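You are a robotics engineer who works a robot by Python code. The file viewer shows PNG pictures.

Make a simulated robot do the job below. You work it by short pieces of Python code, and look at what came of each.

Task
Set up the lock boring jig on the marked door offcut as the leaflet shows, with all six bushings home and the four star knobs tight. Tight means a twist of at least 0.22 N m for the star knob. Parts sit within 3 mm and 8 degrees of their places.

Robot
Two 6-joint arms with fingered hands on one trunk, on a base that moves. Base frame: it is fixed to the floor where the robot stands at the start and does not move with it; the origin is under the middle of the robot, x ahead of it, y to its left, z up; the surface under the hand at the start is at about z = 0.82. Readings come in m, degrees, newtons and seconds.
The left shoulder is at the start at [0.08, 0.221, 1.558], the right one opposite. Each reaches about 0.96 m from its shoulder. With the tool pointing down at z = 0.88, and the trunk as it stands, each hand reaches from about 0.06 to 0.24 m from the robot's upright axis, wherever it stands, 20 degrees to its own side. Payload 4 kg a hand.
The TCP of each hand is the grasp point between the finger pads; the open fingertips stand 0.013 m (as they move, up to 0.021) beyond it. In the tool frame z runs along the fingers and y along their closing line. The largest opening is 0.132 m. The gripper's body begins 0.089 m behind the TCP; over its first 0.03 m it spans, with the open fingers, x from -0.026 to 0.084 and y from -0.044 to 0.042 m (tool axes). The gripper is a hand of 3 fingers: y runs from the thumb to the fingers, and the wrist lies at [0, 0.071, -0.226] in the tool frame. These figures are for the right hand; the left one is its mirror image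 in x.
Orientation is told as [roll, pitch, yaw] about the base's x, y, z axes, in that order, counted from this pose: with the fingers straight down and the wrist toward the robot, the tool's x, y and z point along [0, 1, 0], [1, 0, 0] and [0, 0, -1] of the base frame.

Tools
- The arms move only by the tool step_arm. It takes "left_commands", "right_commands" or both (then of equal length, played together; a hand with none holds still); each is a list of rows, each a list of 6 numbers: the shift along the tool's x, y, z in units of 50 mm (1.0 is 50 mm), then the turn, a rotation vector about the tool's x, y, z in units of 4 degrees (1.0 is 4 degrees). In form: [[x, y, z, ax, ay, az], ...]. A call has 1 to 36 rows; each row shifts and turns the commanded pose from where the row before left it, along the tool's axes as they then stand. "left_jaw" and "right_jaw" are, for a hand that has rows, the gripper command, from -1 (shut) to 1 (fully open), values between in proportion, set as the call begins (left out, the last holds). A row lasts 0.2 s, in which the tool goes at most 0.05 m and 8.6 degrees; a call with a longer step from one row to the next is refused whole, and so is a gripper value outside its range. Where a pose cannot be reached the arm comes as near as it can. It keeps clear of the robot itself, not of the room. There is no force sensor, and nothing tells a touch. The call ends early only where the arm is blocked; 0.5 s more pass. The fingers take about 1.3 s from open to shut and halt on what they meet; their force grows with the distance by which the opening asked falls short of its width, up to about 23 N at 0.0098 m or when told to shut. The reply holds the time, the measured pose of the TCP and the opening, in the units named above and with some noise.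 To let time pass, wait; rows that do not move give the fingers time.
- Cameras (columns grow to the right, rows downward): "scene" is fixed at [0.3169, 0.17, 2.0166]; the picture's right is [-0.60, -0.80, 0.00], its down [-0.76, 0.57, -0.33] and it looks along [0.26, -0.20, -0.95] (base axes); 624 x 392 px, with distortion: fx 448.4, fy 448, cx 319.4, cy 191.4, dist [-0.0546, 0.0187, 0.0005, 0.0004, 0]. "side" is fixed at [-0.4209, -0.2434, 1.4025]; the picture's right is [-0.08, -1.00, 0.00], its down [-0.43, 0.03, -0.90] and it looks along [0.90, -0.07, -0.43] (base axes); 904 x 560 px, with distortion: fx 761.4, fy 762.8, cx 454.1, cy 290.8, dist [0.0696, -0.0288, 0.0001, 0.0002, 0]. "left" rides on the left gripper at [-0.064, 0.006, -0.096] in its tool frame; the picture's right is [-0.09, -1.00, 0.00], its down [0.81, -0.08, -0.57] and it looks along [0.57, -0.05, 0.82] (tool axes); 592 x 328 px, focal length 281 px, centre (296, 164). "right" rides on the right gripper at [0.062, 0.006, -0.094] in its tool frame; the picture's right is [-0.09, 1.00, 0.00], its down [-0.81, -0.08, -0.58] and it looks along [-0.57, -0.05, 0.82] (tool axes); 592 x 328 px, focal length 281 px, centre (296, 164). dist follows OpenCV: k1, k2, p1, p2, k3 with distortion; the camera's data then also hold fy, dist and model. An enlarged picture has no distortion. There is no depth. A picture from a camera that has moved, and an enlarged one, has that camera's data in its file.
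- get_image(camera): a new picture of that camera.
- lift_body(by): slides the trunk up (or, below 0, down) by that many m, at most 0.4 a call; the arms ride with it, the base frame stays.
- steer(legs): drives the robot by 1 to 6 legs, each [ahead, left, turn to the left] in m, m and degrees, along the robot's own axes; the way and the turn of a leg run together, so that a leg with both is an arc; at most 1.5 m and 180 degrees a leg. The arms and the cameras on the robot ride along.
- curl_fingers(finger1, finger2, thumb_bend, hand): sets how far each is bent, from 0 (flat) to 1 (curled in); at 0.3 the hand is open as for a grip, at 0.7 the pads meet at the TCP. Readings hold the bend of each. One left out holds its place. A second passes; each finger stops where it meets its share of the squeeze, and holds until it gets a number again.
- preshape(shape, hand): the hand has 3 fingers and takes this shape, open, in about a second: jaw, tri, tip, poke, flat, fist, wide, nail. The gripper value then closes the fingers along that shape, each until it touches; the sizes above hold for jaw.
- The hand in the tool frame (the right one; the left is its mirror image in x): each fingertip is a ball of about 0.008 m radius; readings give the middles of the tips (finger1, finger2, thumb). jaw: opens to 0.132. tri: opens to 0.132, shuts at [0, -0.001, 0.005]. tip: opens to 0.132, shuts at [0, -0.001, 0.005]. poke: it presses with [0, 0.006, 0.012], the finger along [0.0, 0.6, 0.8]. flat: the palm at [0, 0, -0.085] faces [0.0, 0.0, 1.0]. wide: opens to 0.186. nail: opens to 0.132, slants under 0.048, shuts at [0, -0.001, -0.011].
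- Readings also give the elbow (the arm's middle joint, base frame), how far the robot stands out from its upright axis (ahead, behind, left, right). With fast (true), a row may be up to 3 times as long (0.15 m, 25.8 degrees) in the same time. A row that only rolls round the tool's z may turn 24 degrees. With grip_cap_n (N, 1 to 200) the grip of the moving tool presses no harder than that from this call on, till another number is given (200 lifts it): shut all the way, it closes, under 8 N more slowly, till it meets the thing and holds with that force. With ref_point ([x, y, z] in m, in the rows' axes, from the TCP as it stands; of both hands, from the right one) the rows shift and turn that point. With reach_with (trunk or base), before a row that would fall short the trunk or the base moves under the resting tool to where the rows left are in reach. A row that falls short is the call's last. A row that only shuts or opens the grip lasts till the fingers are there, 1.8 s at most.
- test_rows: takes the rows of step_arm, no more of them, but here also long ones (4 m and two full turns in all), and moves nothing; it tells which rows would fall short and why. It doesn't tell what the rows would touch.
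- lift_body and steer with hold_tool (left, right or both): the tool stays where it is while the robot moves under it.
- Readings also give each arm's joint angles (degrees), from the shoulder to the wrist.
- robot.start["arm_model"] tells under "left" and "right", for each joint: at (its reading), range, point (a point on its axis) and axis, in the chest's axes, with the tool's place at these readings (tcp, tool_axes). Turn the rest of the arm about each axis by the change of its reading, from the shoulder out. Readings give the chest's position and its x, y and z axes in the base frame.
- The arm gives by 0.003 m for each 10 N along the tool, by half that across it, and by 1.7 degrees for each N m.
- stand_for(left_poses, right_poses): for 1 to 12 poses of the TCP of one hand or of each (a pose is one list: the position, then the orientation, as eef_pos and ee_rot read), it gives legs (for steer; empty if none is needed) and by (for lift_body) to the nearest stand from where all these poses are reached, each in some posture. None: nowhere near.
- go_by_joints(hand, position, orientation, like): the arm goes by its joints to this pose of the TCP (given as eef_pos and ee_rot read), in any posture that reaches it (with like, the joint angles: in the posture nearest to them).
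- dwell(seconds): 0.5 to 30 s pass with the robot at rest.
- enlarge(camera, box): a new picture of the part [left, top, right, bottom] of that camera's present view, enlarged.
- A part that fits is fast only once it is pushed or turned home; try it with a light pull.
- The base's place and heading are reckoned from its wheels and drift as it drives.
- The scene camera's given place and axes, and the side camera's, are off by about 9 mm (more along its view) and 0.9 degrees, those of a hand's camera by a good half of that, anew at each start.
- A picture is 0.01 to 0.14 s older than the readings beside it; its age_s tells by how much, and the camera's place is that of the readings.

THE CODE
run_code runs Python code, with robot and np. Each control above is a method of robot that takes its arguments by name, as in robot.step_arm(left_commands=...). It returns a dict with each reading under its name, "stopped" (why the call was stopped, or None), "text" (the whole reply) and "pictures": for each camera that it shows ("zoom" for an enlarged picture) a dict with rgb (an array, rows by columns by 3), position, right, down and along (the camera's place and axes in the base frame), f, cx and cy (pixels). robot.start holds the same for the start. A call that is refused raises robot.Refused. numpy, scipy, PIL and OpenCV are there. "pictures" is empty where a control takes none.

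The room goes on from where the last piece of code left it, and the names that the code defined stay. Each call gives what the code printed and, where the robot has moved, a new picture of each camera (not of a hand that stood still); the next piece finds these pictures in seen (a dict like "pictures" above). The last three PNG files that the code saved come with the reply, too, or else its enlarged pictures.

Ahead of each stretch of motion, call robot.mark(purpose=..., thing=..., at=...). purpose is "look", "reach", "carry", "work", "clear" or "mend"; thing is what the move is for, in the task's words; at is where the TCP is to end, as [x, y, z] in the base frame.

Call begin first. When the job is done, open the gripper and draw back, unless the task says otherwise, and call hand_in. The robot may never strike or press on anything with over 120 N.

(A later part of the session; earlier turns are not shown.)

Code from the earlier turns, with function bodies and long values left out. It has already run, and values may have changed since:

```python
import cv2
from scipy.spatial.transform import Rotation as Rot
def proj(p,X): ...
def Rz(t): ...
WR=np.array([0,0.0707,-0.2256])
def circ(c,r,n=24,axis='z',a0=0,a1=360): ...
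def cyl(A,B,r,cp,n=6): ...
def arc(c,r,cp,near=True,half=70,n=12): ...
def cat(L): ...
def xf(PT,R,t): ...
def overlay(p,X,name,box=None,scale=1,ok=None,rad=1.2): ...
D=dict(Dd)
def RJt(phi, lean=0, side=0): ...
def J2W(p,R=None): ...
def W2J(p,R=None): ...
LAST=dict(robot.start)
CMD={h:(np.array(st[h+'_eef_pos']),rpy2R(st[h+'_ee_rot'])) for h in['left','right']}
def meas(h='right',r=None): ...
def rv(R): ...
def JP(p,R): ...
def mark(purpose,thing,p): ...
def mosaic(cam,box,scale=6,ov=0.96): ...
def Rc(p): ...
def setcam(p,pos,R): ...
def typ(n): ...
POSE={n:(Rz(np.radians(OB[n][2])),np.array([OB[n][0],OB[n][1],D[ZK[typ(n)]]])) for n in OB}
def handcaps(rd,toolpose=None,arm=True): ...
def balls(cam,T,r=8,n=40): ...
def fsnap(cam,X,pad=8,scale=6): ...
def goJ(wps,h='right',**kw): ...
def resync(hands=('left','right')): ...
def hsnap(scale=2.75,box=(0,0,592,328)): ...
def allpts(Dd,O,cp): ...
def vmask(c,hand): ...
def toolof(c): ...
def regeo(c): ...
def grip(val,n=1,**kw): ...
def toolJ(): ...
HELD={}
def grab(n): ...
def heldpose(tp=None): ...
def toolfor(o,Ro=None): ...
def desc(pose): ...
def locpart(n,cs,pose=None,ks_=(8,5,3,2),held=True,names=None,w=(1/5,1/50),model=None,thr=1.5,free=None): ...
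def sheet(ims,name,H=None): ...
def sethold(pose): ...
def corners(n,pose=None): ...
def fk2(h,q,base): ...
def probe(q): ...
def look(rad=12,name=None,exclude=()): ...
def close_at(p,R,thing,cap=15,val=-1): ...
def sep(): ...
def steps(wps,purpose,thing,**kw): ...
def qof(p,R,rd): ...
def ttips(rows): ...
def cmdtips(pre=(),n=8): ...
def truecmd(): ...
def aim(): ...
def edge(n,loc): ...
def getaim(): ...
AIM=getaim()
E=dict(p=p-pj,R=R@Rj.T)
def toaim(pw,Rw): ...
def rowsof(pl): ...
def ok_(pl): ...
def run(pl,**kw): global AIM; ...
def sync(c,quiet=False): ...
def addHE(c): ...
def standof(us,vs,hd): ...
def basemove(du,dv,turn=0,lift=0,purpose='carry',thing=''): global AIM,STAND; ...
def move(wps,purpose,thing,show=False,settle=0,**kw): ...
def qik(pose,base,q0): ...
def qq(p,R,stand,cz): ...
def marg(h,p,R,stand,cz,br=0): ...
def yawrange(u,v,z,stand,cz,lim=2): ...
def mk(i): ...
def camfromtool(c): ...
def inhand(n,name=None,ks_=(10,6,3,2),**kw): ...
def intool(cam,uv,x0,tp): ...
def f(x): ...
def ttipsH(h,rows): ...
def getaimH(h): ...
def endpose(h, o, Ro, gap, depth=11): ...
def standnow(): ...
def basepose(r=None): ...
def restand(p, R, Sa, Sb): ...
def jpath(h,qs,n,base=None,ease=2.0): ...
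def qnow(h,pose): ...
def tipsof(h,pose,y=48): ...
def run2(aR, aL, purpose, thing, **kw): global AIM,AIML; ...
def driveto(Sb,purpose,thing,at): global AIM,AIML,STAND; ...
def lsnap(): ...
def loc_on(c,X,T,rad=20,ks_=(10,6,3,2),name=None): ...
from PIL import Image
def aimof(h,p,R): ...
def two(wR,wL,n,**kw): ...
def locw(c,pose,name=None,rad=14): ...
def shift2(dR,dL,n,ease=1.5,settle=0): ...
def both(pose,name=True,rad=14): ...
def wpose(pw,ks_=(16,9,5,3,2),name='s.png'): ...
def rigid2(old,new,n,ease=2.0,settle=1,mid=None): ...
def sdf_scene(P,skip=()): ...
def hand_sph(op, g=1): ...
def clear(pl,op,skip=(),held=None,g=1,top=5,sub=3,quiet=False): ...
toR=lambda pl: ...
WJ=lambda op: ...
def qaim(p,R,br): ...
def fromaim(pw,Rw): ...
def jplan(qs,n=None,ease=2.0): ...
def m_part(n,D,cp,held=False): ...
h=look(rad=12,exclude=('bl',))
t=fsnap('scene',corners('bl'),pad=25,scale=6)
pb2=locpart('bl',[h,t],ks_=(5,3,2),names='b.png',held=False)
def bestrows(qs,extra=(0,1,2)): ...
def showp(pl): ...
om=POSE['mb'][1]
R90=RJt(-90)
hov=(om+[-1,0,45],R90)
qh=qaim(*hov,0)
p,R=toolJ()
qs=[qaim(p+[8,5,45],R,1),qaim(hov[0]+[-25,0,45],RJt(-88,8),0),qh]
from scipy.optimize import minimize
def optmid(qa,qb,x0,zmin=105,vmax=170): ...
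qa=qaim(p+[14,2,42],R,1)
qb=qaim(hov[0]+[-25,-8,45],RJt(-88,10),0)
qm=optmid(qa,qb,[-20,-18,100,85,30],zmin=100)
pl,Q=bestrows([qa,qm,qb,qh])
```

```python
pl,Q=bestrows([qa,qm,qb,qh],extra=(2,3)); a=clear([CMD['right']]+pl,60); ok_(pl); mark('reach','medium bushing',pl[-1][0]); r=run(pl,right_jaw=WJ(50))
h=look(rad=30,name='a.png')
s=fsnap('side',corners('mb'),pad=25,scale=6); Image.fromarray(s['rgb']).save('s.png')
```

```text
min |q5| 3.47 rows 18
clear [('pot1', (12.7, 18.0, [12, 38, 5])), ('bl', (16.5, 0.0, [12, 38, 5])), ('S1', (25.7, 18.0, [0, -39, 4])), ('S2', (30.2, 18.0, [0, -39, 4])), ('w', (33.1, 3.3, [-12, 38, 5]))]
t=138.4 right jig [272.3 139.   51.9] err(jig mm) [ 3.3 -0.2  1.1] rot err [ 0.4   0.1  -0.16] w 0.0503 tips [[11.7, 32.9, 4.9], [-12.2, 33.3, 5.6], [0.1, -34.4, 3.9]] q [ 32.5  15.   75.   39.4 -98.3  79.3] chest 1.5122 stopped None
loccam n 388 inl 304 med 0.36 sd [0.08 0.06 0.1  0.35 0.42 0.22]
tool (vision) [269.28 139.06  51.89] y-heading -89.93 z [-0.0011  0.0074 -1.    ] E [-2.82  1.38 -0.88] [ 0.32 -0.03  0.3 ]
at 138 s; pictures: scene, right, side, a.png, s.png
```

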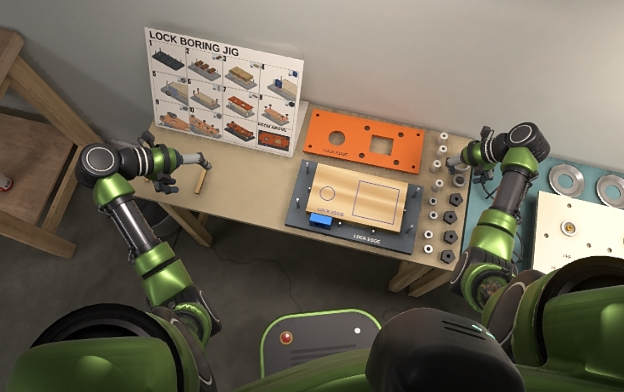

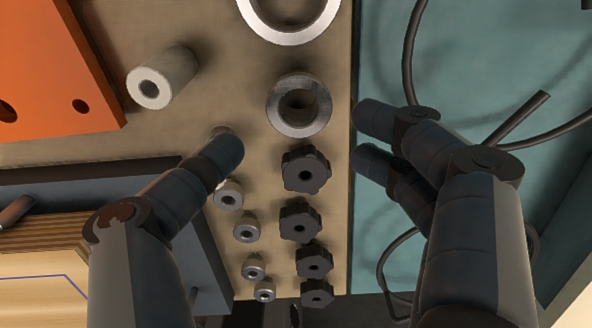

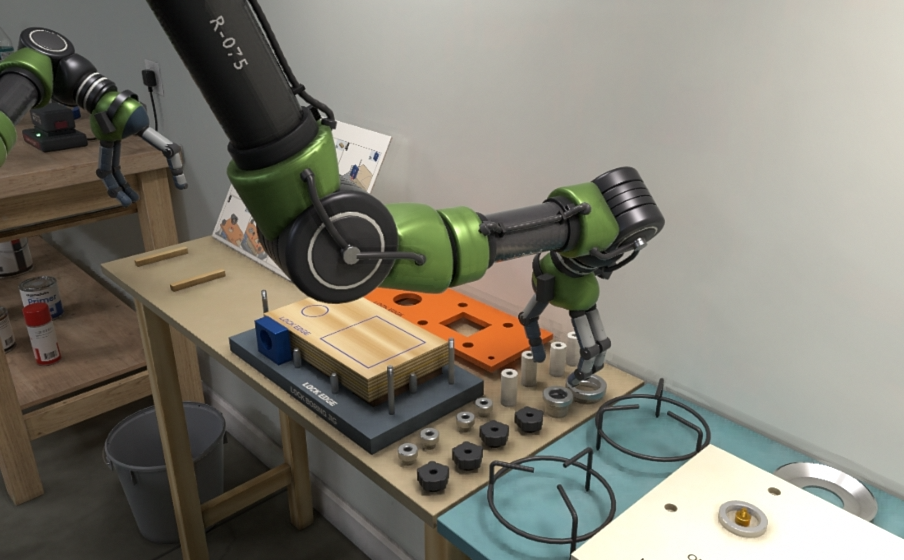

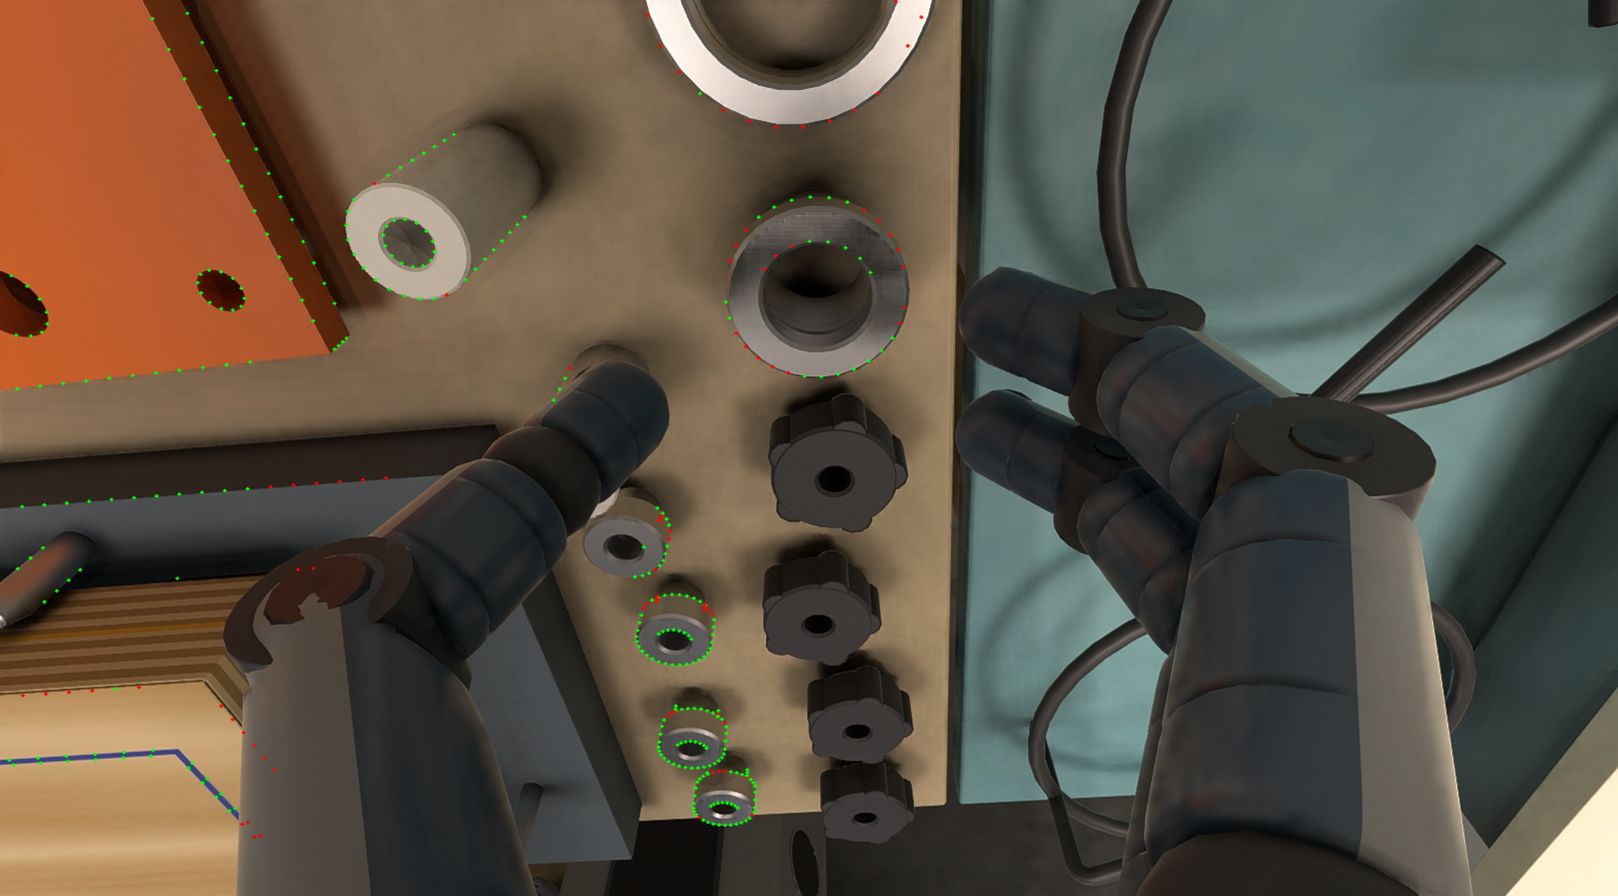

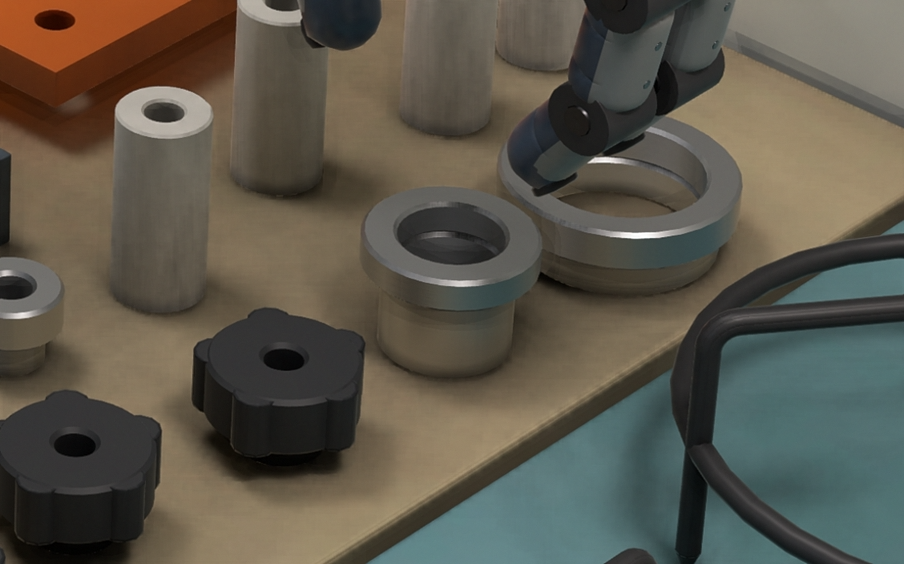

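```python
def hz(X,scale=6,pad=8,cam=None):
    # zoomed hand picture round the points X, with the camera pose of cam (a located full picture)
    cam=cam or h; uv=proj(cam,X)/2.75; lo=np.clip(uv.min(0)-pad,0,[592,328]); hi=np.clip(uv.max(0)+pad,0,[592,328])
    p=mosaic('right',[int(lo[0]),int(lo[1]),int(hi[0]),int(hi[1])],scale,ov=0.92); q=setcam(p,cam['position'],Rc(cam)); q['rd']=dict(LAST); return q
z=hz(corners('mb'),scale=6,pad=4); print(z['rgb'].shape)
def rings(cam,pose,L,name=None,scale=2):
    X=np.concatenate([xf(circ((0,0,zz),r,72),*pose)[0] for r,zz in L]); return overlay(cam,X,name,None,scale,None,1.0)
a=rings(z,POSE['mb'],[(19,0),(20,-7.3),(12,0),(11,-1)]); b=cv2.resize(z['rgb'],None,fx=2,fy=2,interpolation=cv2.INTER_CUBIC)
Image.fromarray(np.hstack([a,np.clip(b*1.6,0,255).astype(np.uint8)])).save('a.png')
rings(s,POSE['mb'],[(19,0),(20,-7.3),(12,0),(15,-28)],'s.png',2)
```

```text
(490, 597, 3)
at 138 s; pictures: s.png
```

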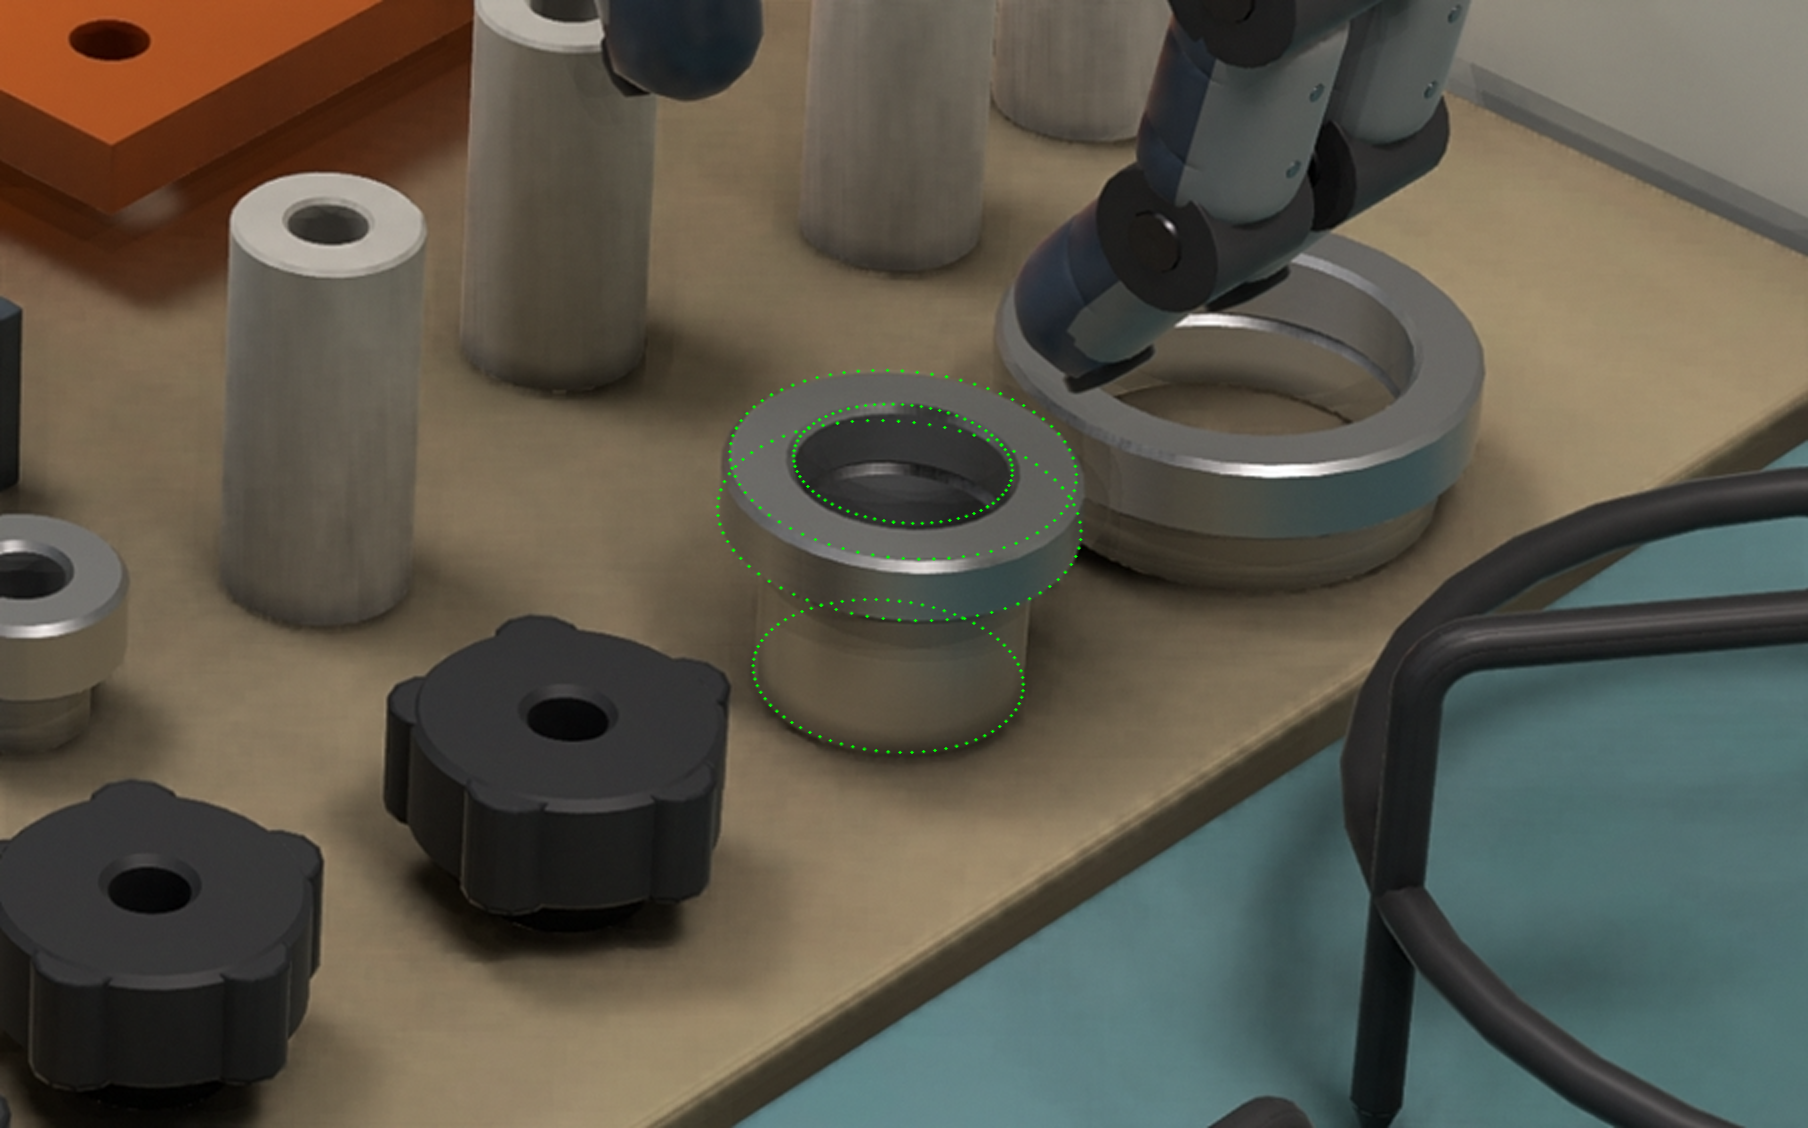

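View a.png

```text
The path a.png is not an absolute path, it should start with `/`. Maybe you meant /a.png?
```

```python
import os; print(os.getcwd())
Image.fromarray(np.hstack([a,np.clip(b*1.6,0,255).astype(np.uint8)])).resize((1791,735)).save('c.png')
```

```text
/workdir/runs/start0
at 138 s; pictures: c.png
```

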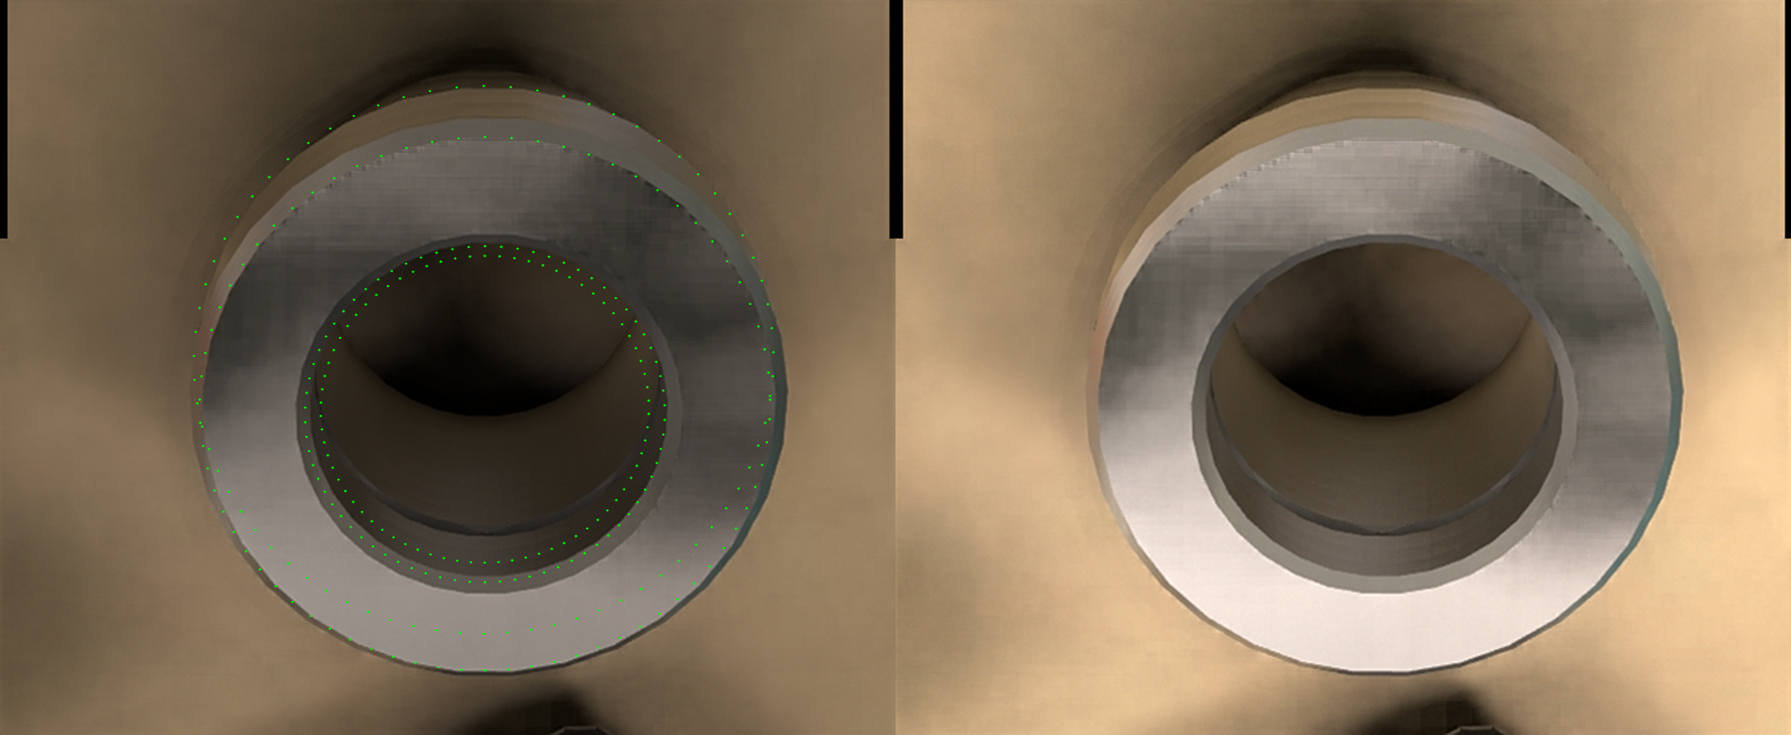

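```python
BU={'mb':dict(R=20,ri=12,H=8,rb=15,L=29,ch=0.8),'lb':dict(R=28,ri=20,H=10,rb=24,L=20,ch=0.8),'b':dict(R=12,ri=4.3,H=10,rb=8,L=20,ch=0.8)}
_old5=m_part
def m_part(n,D,cp,held=False):
    t=typ(n)
    if t in BU:
        b=BU[t]; ch=b['ch']; steep=cp[2]>np.hypot(cp[0],cp[1])
        L=[circ((0,0,0),b['ri']+ch,28),arc((0,0,-ch),b['R'],cp,False,85,20) if not steep else arc((0,0,-ch),b['R'],cp,False,80,20),arc((0,0,-b['H']+ch),b['R'],cp,True,65,16),arc((0,0,0),b['R']-ch,cp,True,80,16)]
        if not steep: L+=cyl((0,0,-2),(0,0,-b['H']+1),b['R'],cp,3)+cyl((0,0,-b['H']-0.45*(b['L']-b['H'])),(0,0,-b['L']+2),b['rb'],cp,4)
        return cat(L)
    return _old5(n,D,cp,held)
pm=locpart('mb',[z,s],ks_=(6,3,2),w=(0.2,0.2,0.2,5,5,5),names='b.png'); POSE['mb']=pm
om=pm[1]
tgt=(om+[-1.0,0,-3.0+4.7],R90)
clear(goJ([tgt]),50)
move([tgt],'reach','medium bushing',n=4,settle=1)
h=look(rad=8); p,R=toolJ(); print('tips rel',(p+np.array(LAST['right_fingertips'])*1000@R.T-om).round(1))
s=fsnap('side',corners('mb'),pad=25,scale=6); overlay(s,balls(s,p+np.array(LAST['right_fingertips'])*1000@R.T),'s.png',None,1)
```

```text
mb at [270.22 138.99   5.64] tilt/yaw(deg about u,v,z) [-0. -0.  0.] ['46/80 med 0.80', '81/94 med 0.32'] sd [0.02 0.02 0.03 0.2  0.2  0.2 ]
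clear [('pot1', (0.6, 2.0, [12, 46, -33])), ('mb', (6.2, 2.0, [-12, 33, 5])), ('S1', (12.6, 2.0, [0, -45, -22])), ('S2', (16.3, 2.0, [0, -48, -30])), ('table', (17.6, 2.0, [12, 33, 5]))]
t=139.7 right jig [272.8 139.1   8.7] err(jig mm) [3.6 0.1 1.3] rot err [-0.3   0.1  -0.16] w 0.0503 tips [[11.7, 32.9, 4.9], [-12.2, 33.3, 5.6], [0.1, -34.4, 3.9]] q [ 32.4  16.8  65.1  38.7 -92.3  74.7] chest 1.5122 stopped None
loccam n 429 inl 305 med 0.46 sd [0.06 0.03 0.06 0.21 0.42 0.2 ]
tool (vision) [269.08 139.15   8.24] y-heading -89.87 z [ 0.0029 -0.0048 -1.    ] E [-2.96  1.54  0.02] [ 0.05 -0.19  0.43]
tips rel [[ 31.7  11.9  -2.3]
 [ 32.2 -12.   -2.8]
 [-35.5   0.2  -1.4]]
at 140 s; pictures: scene, right, side, b.png, s.png
```

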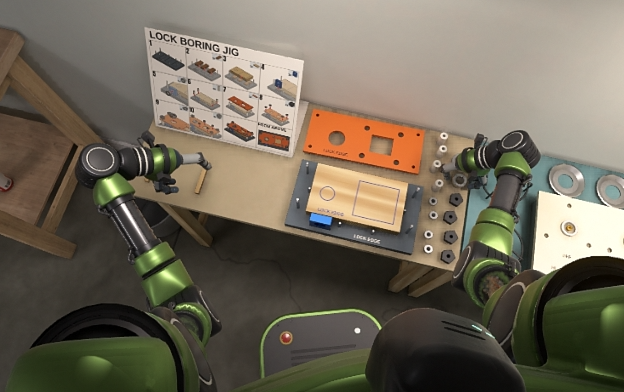

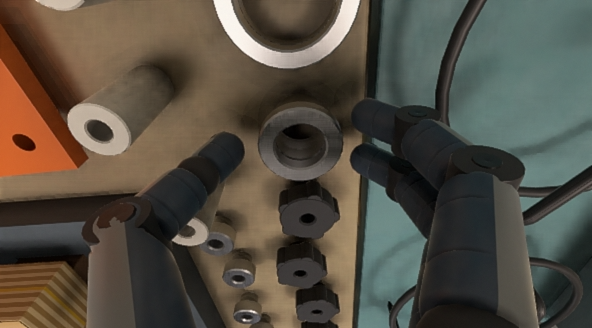

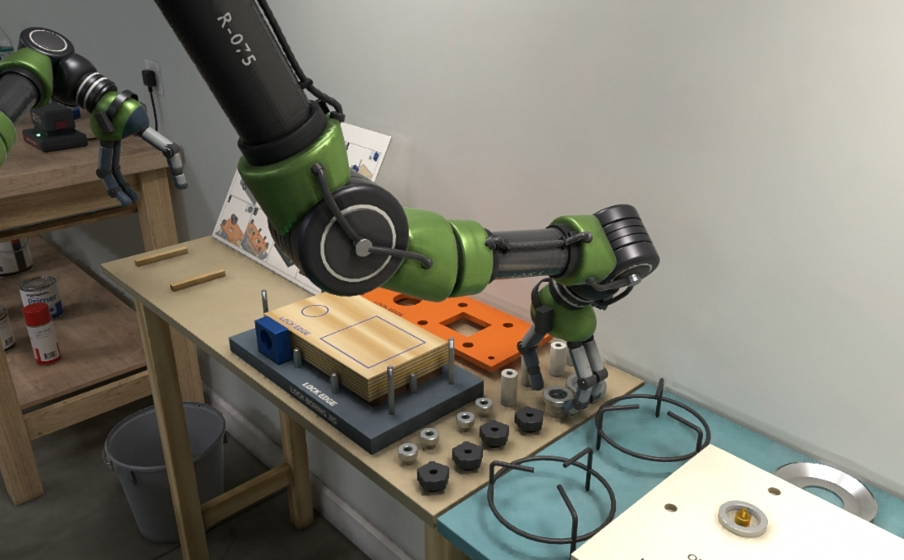

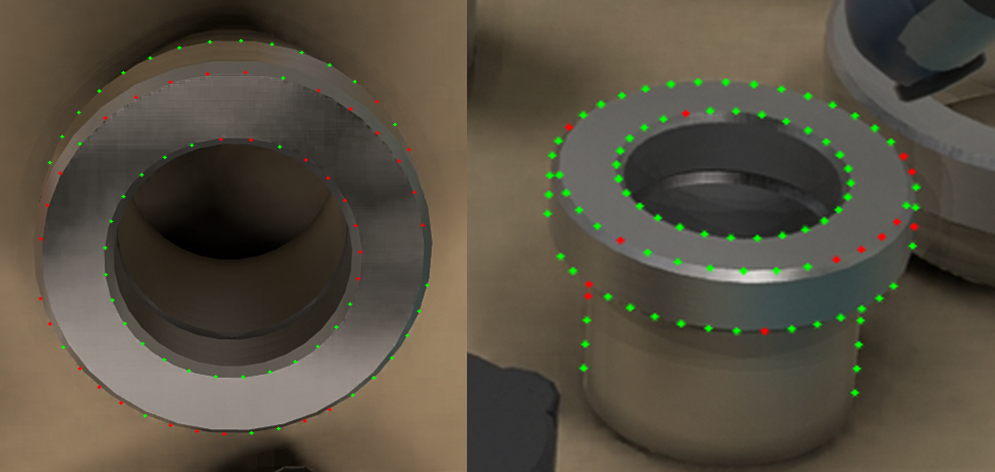

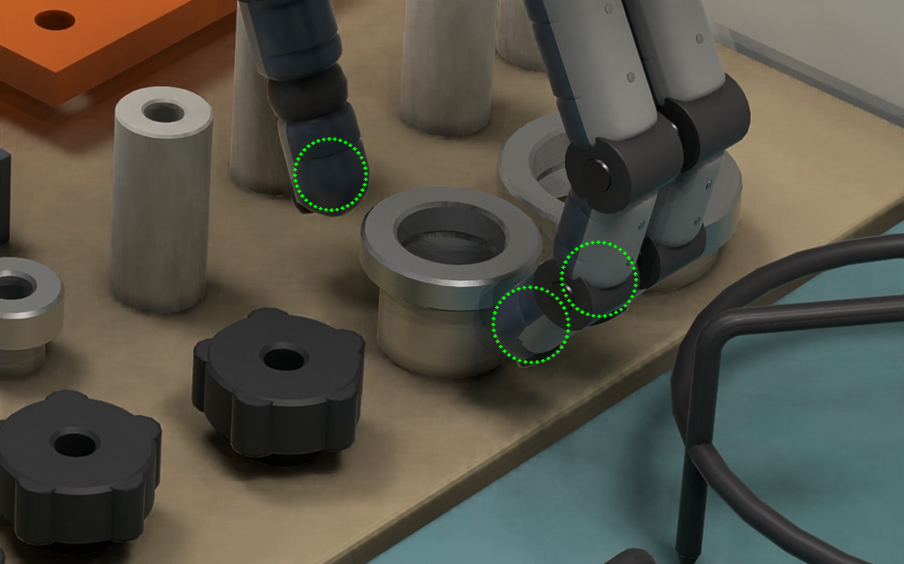

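```python
p,R=toolJ(); steps([(p+[0,0,-1.7],R)],'reach','medium bushing')
grip(WJ(20),1,grip_cap_n=15); print('sep',sep())
h=look(rad=0,exclude=('mb',)); z=hz(corners('mb'),pad=4); s=fsnap('side',corners('mb'),pad=25,scale=6)
pm=locpart('mb',[z,s],ks_=(12,6,3,2),w=(0.2,0.2,0.2,0.02,0.02,5),names='b.png'); POSE['mb']=pm; grab('mb'); p,R=toolJ()
print('tips in part',((p+np.array(LAST['right_fingertips'])*1000@R.T-pm[1])@pm[0]).round(1),HELD)
```

```text
t=140.2 right jig [272.7 139.1   6.4] err(jig mm) [ 3.6 -0.1 -0.2] rot err [ 0.07  0.16 -0.29] w 0.0503 tips [[11.7, 32.9, 4.9], [-12.2, 33.3, 5.6], [0.1, -34.4, 3.9]] q [ 32.4  16.9  64.7  38.7 -92.   74.5] chest 1.5122 stopped None
t=141.6 right jig [272.7 139.1   6. ] err(jig mm) [ 3.6 -0.1 -0.6] rot err [ 0.07  0.16 -0.29] w 0.0334 tips [[12.1, 24.5, 4.8], [-11.9, 25.3, 5.1], [-0.8, -23.3, 3.1]] q [ 32.4  16.9  64.7  38.7 -92.   74.4] chest 1.5122 stopped None
sep 48.2
loccam n 274 inl 186 med 0.48 sd [0.07 0.04 0.06 0.26 0.44 0.24]
tool (vision) [268.95 139.16   5.9 ] y-heading -89.9 z [ 0.0029 -0.0038 -1.    ] E [-3.09  1.55 -0.62] [ 0.11 -0.19  0.4 ]
mb at [271.   138.42   6.22] tilt/yaw(deg about u,v,z) [0.67 1.33 0.  ] ['38/69 med 0.69', '39/53 med 0.56'] sd [0.03 0.02 0.03 1.86 3.2  0.2 ]
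tips in part [[ 22.6  12.8  -4.7]
 [ 23.4 -11.2  -4.6]
 [-25.3  -0.2  -4.1]] {'n': 'mb', 'R': array([[-0.0014,  0.9999, -0.0156],
       [ 0.9997,  0.0019,  0.0261],
       [ 0.0262, -0.0155, -0.9995]]), 't': array([-0.7463,  2.0505, -0.3107])}
at 142 s; pictures: scene, right, side, b.png
```

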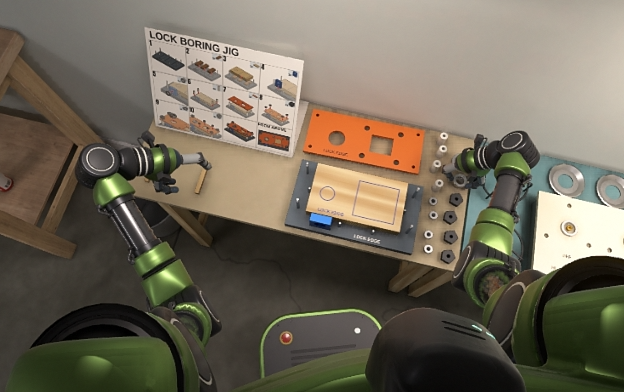

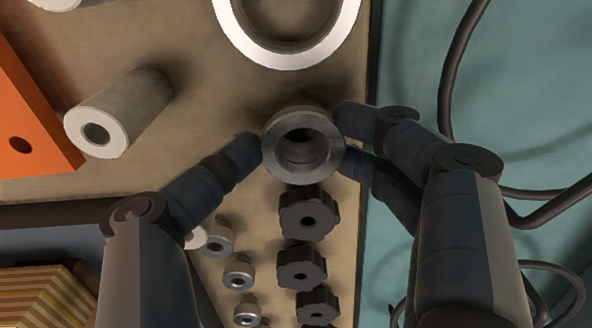

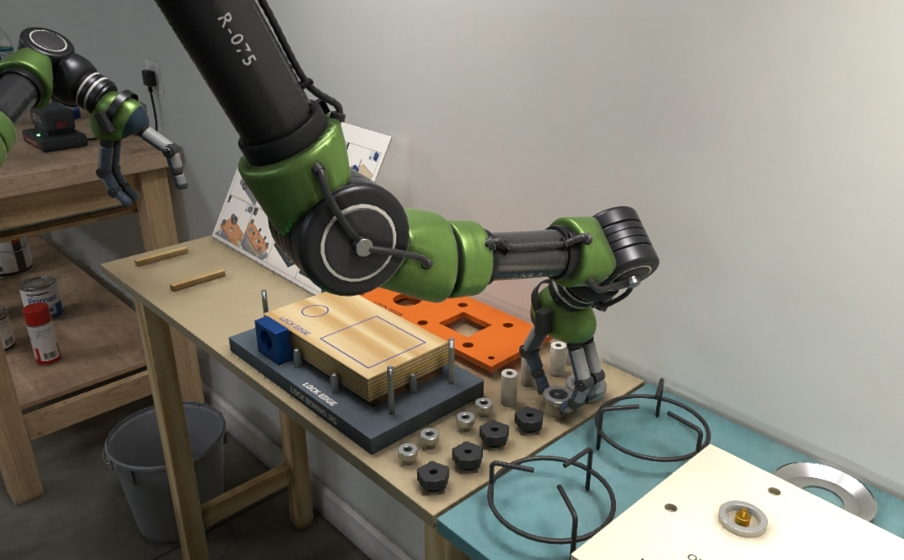

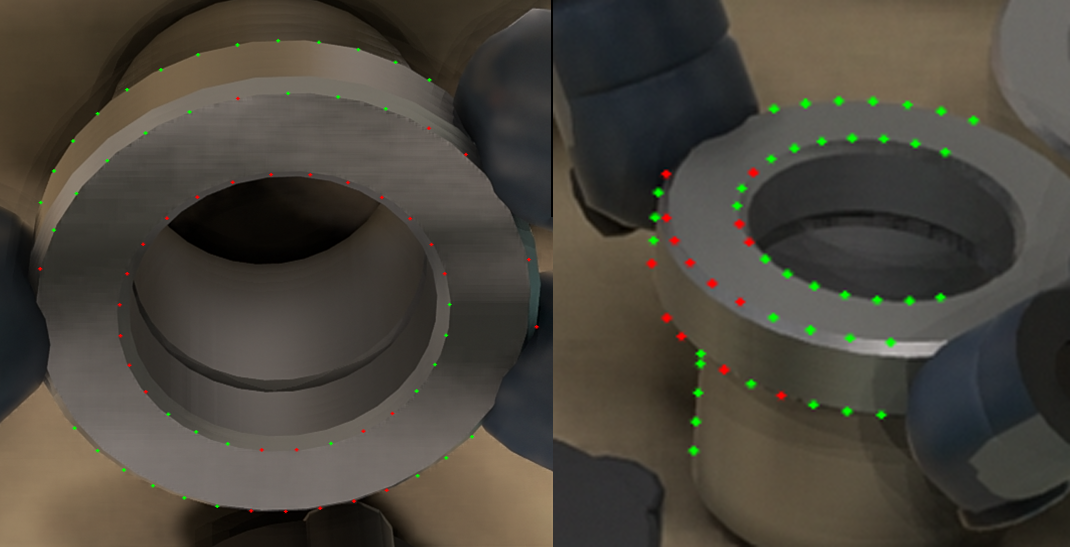

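```python
def toolax(o,axis,Rnom):
    a=Rnom@HELD['R'][:,2]; axis=np.asarray(axis,float); axis=axis/np.linalg.norm(axis); w=np.cross(a,axis); R=Rot.from_rotvec(w/max(np.linalg.norm(w),1e-12)*np.arctan2(np.linalg.norm(w),a@axis)).as_matrix()@Rnom
    return np.asarray(o,float)-R@HELD['t'],R
E['p']=np.array([-3.0,1.0,-1.2]); p,R=W2J(*AIM); CMD['right']=JP(p+E['p'],E['R']@R); POSE['mb']=heldpose()
Rb,ob=POSE['bl']; hole=ob+Rb@[0,-10.8,-20.7]; nrm=Rz(np.radians(0.3))@np.array([0,-1.,0]); print(hole)
RH=RJt(-90,90); pre=toolax(hole+nrm*(29+10),nrm,RH)
p,R=toolJ()
qa=qaim(p+[-4,-3,50],R,0); qa2=qaim(p+[-40,-20,100],RJt(-88,12),0); qb=qaim(pre[0]+[10,-8,70],RJt(-88,80),1); qc=qaim(pre[0]+[0,-8,20],pre[1],1); qd=qaim(*pre,1)
print(np.round([qa,qa2,qb,qc,qd]))
qm=optmid(qa2,qb,[-25,-18,90,80,35],zmin=112); print(qm)
pl,Q=bestrows([qa,qa2,qm,qb,qc,qd],extra=(1,2,3)); print(Q.round(0)); showp(pl); clear([CMD['right']]+pl,36,held='mb',top=8); ok_(pl)
```

```text
[-80.1286 -86.0072  29.3228]
[[ 32.  15.  76.  39. -99.  81.]
 [ 29.   4.  97.  42. -97.  81.]
 [-78. -17.  86.  87.  56.  24.]
 [-79.  -6.  59.  71.  66.  42.]
 [-77.  -3.  51.  67.  66.  48.]]
[-29.5017 -23.035  107.6703  69.9115   0.      40.845 ]
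min |q5| 4.49 rows 20
[[ 32.  17.  66.  39. -93.  75.]
 [ 32.  15.  72.  39. -95.  78.]
 [ 31.  11.  83.  40. -98.  80.]
 [ 28.   6.  93.  42. -95.  80.]
 [ 24.   2.  97.  44. -89.  78.]
 [ 20.  -0.  99.  46. -82.  75.]
 [ 15.  -3. 100.  48. -73.  71.]
 [  9.  -5. 101.  51. -64.  67.]
 [  3.  -8. 102.  54. -54.  63.]
 [ -4. -11. 103.  57. -43.  58.]
 [-12. -15. 105.  61. -29.  53.]
 [-21. -19. 106.  66. -14.  47.]
 [-34. -22. 105.  71.   4.  40.]
 [-45. -21. 101.  75.  18.  35.]
 [-56. -20.  96.  79.  31.  32.]
 [-67. -18.  91.  83.  43.  28.]
 [-76. -15.  82.  83.  55.  28.]
 [-78.  -9.  65.  75.  63.  38.]
 [-77.  -4.  54.  69.  65.  45.]
 [-77.  -3.  51.  67.  66.  48.]]
[[268, 139, 12], [264, 138, 34], [252, 132, 67], [223, 129, 91], [186, 134, 102], [144, 141, 107], [101, 145, 113], [59, 143, 121], [19, 134, 133], [-16, 118, 147], [-41, 93, 163], [-51, 59, 177], [-59, 18, 176], [-75, -17, 157], [-84, -53, 136], [-83, -91, 116], [-76, -124, 90], [-78, -130, 58], [-81, -126, 37], [-82, -125, 30]]
clear [('table', (-0.5, 0.0, 'held')), ('pot1', (4.7, 0.0, [12, 43, -41])), ('bl', (10.0, 20.0, 'held')), ('S1', (13.4, 0.0, [0, -44, -29])), ('k4', (13.8, 0.0, 'held')), ('base', (13.8, 20.0, 'held')), ('lb', (14.1, 0.0, 'held')), ('S2', (18.0, 0.0, [0, -44, -29]))]
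at 142 s; pictures: scene, side
```

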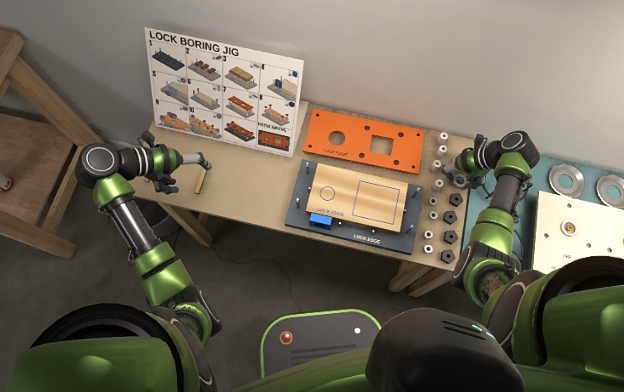

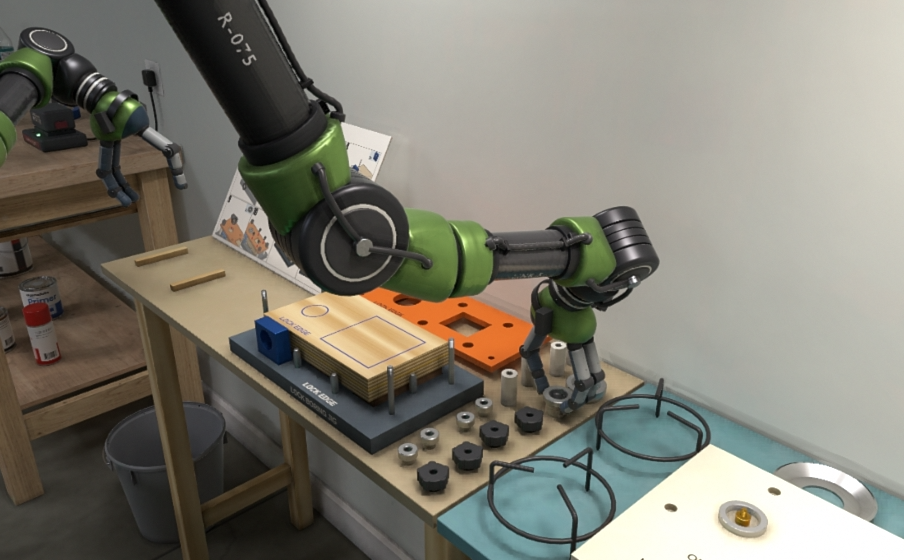

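```python
pl=pl+[pl[-1]]; mark('carry','medium bushing',pl[-1][0]); r=run(pl); POSE['mb']=heldpose()
h=look(rad=30,name='a.png')
z=hz(np.vstack([corners('mb'),corners('bl')]),scale=4,pad=4); t=fsnap('scene',corners('mb'),pad=25,scale=6); s=fsnap('side',corners('mb'),pad=25,scale=6)
pm=locpart('mb',[z,t],ks_=(12,6,3,2),w=(0.2,0.2,0.2,0.02,5,0.02),names='b.png'); Image.fromarray(s['rgb']).save('s.png')
print('axis',pm[0][:,2],'end',pm[1]-29*pm[0][:,2],'hole',hole)
```

```text
t=146.6 right jig [ -80.3 -126.3   29.3] err(jig mm) [ 1.6 -1.7 -0.8] rot err [-0.11  0.01 -0.26] w 0.0329 tips [[12.6, 22.3, 5.2], [-12.1, 24.0, 4.4], [-0.8, -23.3, 3.1]] q [-77.1  -2.9  50.8  67.4  65.9  47.5] chest 1.5116 stopped None
loccam n 456 inl 367 med 0.26 sd [0.07 0.05 0.05 0.21 0.13 0.28]
tool (vision) [ -82.68 -125.22   28.92] y-heading -91.18 z [ 0.0207  0.9996 -0.0189] E [-3.72  0.42 -2.34] [-0.09 -0.47  0.42]
mb at [ -81.71 -125.29   27.65] tilt/yaw(deg about u,v,z) [89.63 -0.41 -0.13] ['52/64 med 0.40', '40/71 med 0.36'] sd [0.03 0.06 0.04 1.77 0.2  3.56]
axis [-0.006  -1.      0.0064] end [-81.5356 -96.2901  27.4667] hole [-80.1286 -86.0072  29.3228]
at 147 s; pictures: scene, right, side, a.png, b.png, s.png
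```

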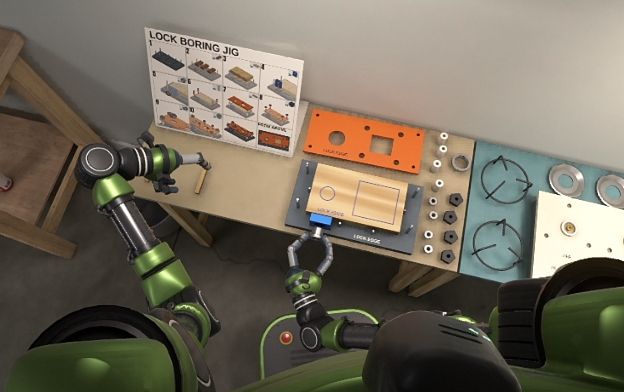

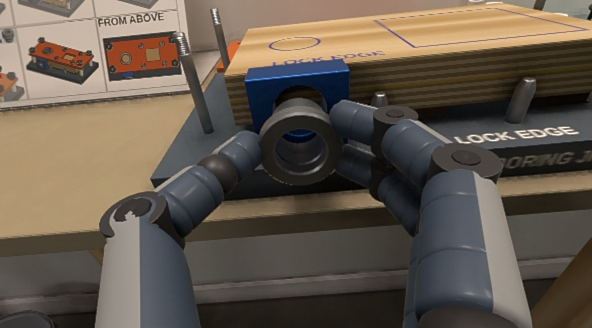

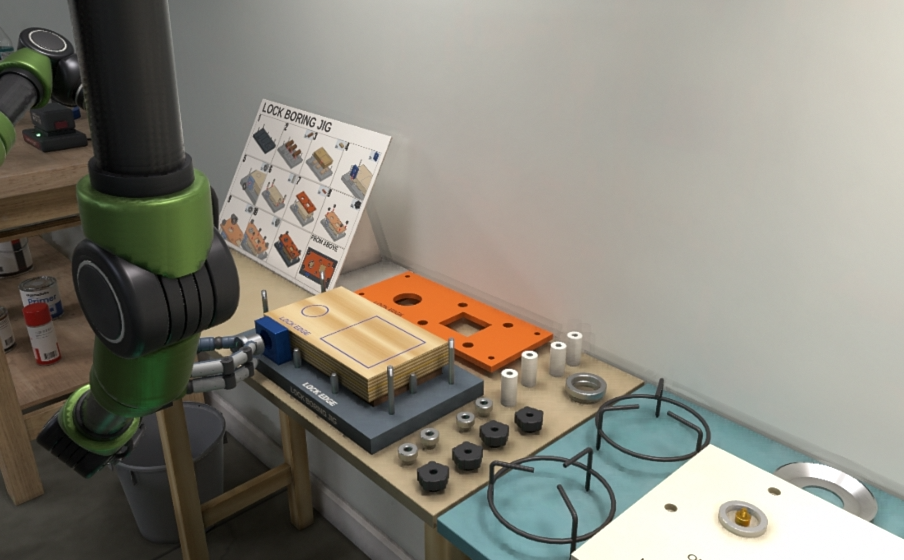

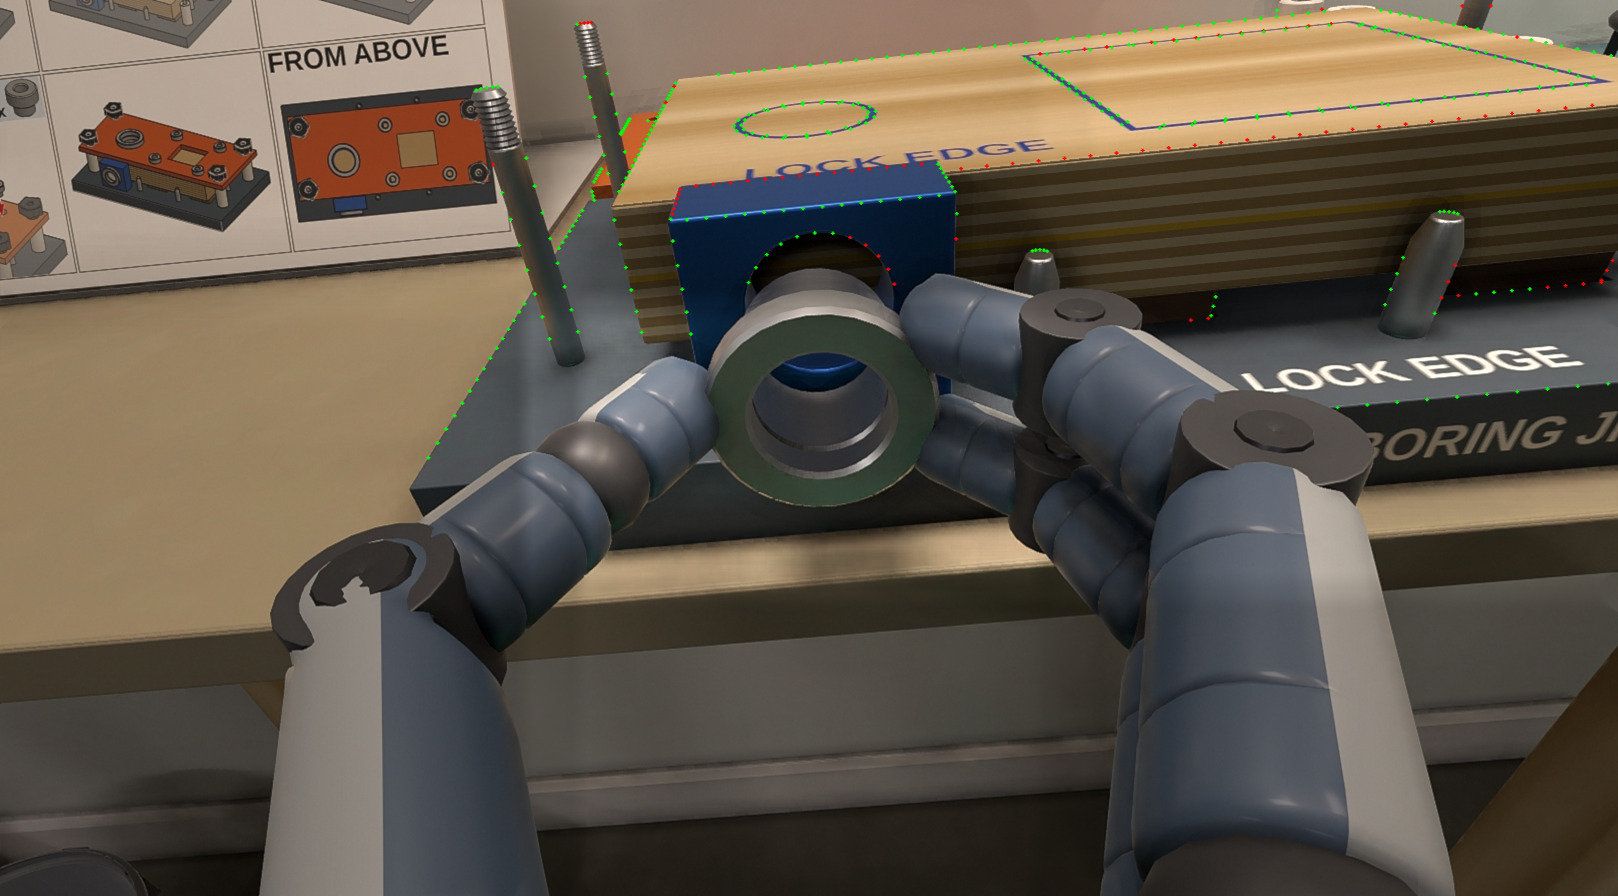

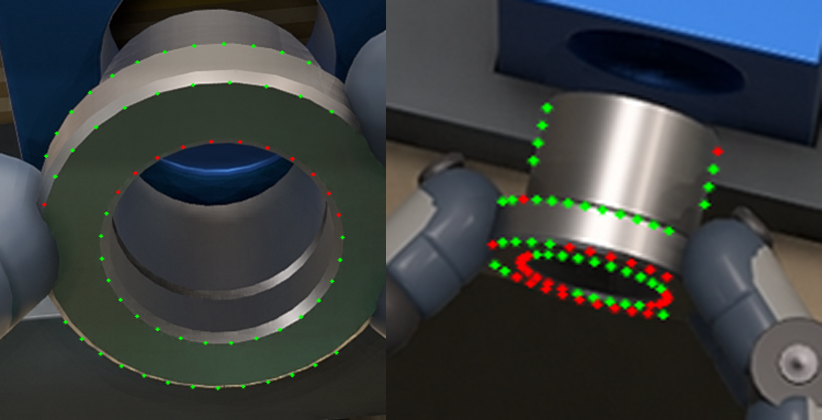

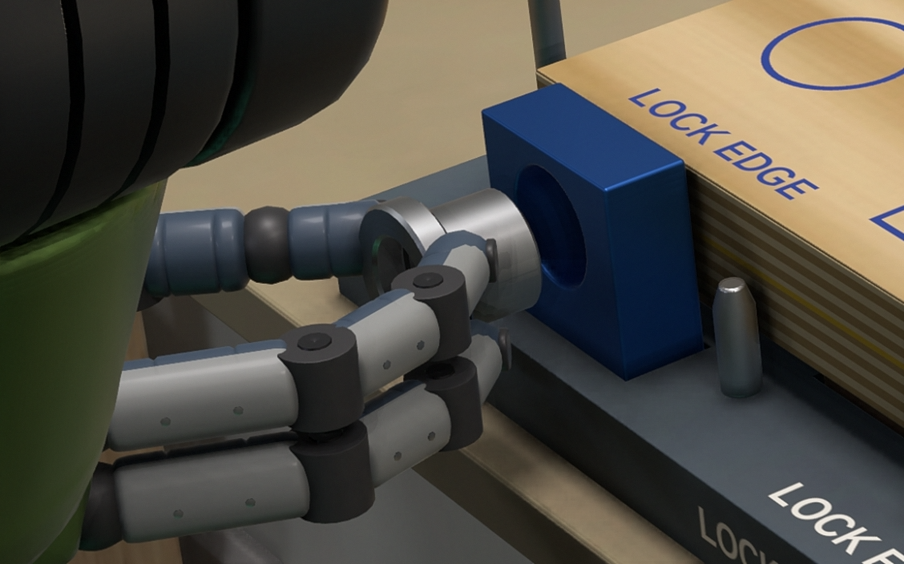

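```python
def mbmodel(cp,n='mb'):
    b=BU[typ(n)]; ch=b['ch']; L=[]; rho=np.hypot(cp[0],cp[1]); steep=cp[2]>rho
    L+=[arc((0,0,-b['H']+ch),b['R'],cp,True,65,16),arc((0,0,-b['L']+ch),b['rb'],cp,True,45 if steep else 75,16)]
    if cp[2]>0.15*rho: L+=[circ((0,0,0),b['ri']+ch,28),arc((0,0,-ch),b['R'],cp,False,80,20),arc((0,0,0),b['R']-ch,cp,True,80,16)]
    if not steep: L+=cyl((0,0,-2),(0,0,-b['H']+1),b['R'],cp,3)+cyl((0,0,-b['H']-0.3*(b['L']-b['H'])),(0,0,-b['L']+2),b['rb'],cp,6)
    return cat(L)
_hc=handcaps
def handcaps(rd,toolpose=None,arm=True):
    p,R=toolpose or W2J(*meas('right',rd)); caps=[]
    for i,t in enumerate(np.array(rd['right_fingertips'])*1000):
        d=48-abs(t[1])
        if i<2: k2=np.array([t[0],55.6-0.85*d,-17.5+0.08*d]); k=np.array([t[0],54.7-0.42*d,-52+0.1*d]); b=np.array([t[0],26,-95.])
        else: k2=np.array([0,-54+0.85*d,-15+0.08*d]); k=np.array([0,-62+0.42*d,-47+0.1*d]); b=np.array([0,-30,-95.])
        caps+=[(p+R@t,p+R@k2,10.2),(p+R@k2,p+R@k,13.5),(p+R@k,p+R@b,15.5)]
    if arm:
        w=p+R@WR*1000; e=W2J(rd['right_elbow']); s_=W2J(np.array(rd['chest position'])+Rz(np.radians(rd['robot x, y, heading'][2]))@[0.0763,-0.221,0])
        caps+=[(p+R@[0,0,-115],p+R@[0,5,-150],45),(p+R@[0,0,-150],p+R@[0,0,-226],50),(p+R@[0,0,-226],w,52),(w,e,55),(e,e+1,80),(e,s_,60),(p+R@[70,6,-100],p+R@[20,6,-125],18)]
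    return caps
pm=locpart('mb',[z,t,s],pm,ks_=(6,3,2),w=(0.2,0.2,0.2,0.02,5,0.02),names='b.png',model=mbmodel); POSE['mb']=pm
pb=locpart('bl',[z,t,s],ks_=(4,2),names='c.png',held=False); 
hole=pb[1]+pb[0]@[0,-10.75,D['blhz']]; print('axis',pm[0][:,2],'end',pm[1]-29*pm[0][:,2],'hole',hole,'normal',-pb[0][:,1])
```

```text
mb at [ -81.64 -125.29   27.7 ] tilt/yaw(deg about u,v,z) [89.46 -0.04  0.24] ['69/82 med 0.37', '57/91 med 0.34', '46/53 med 0.37'] sd [0.03 0.03 0.03 1.19 0.2  2.02]
bl at [-80.34 -75.67  50.37] tilt/yaw(deg about u,v,z) [ 0.36 -0.03  0.24] ['48/62 med 0.36', '66/100 med 0.66', '64/87 med 0.47'] sd [0.03 0.04 0.02 1.43 1.15 1.73]
axis [ 0.0021 -1.      0.0094] end [-81.7063 -96.2901  27.431 ] hole [-80.2874 -86.291   29.5416] normal [ 0.0042 -1.     -0.0063]
at 147 s; pictures: b.png, c.png
```

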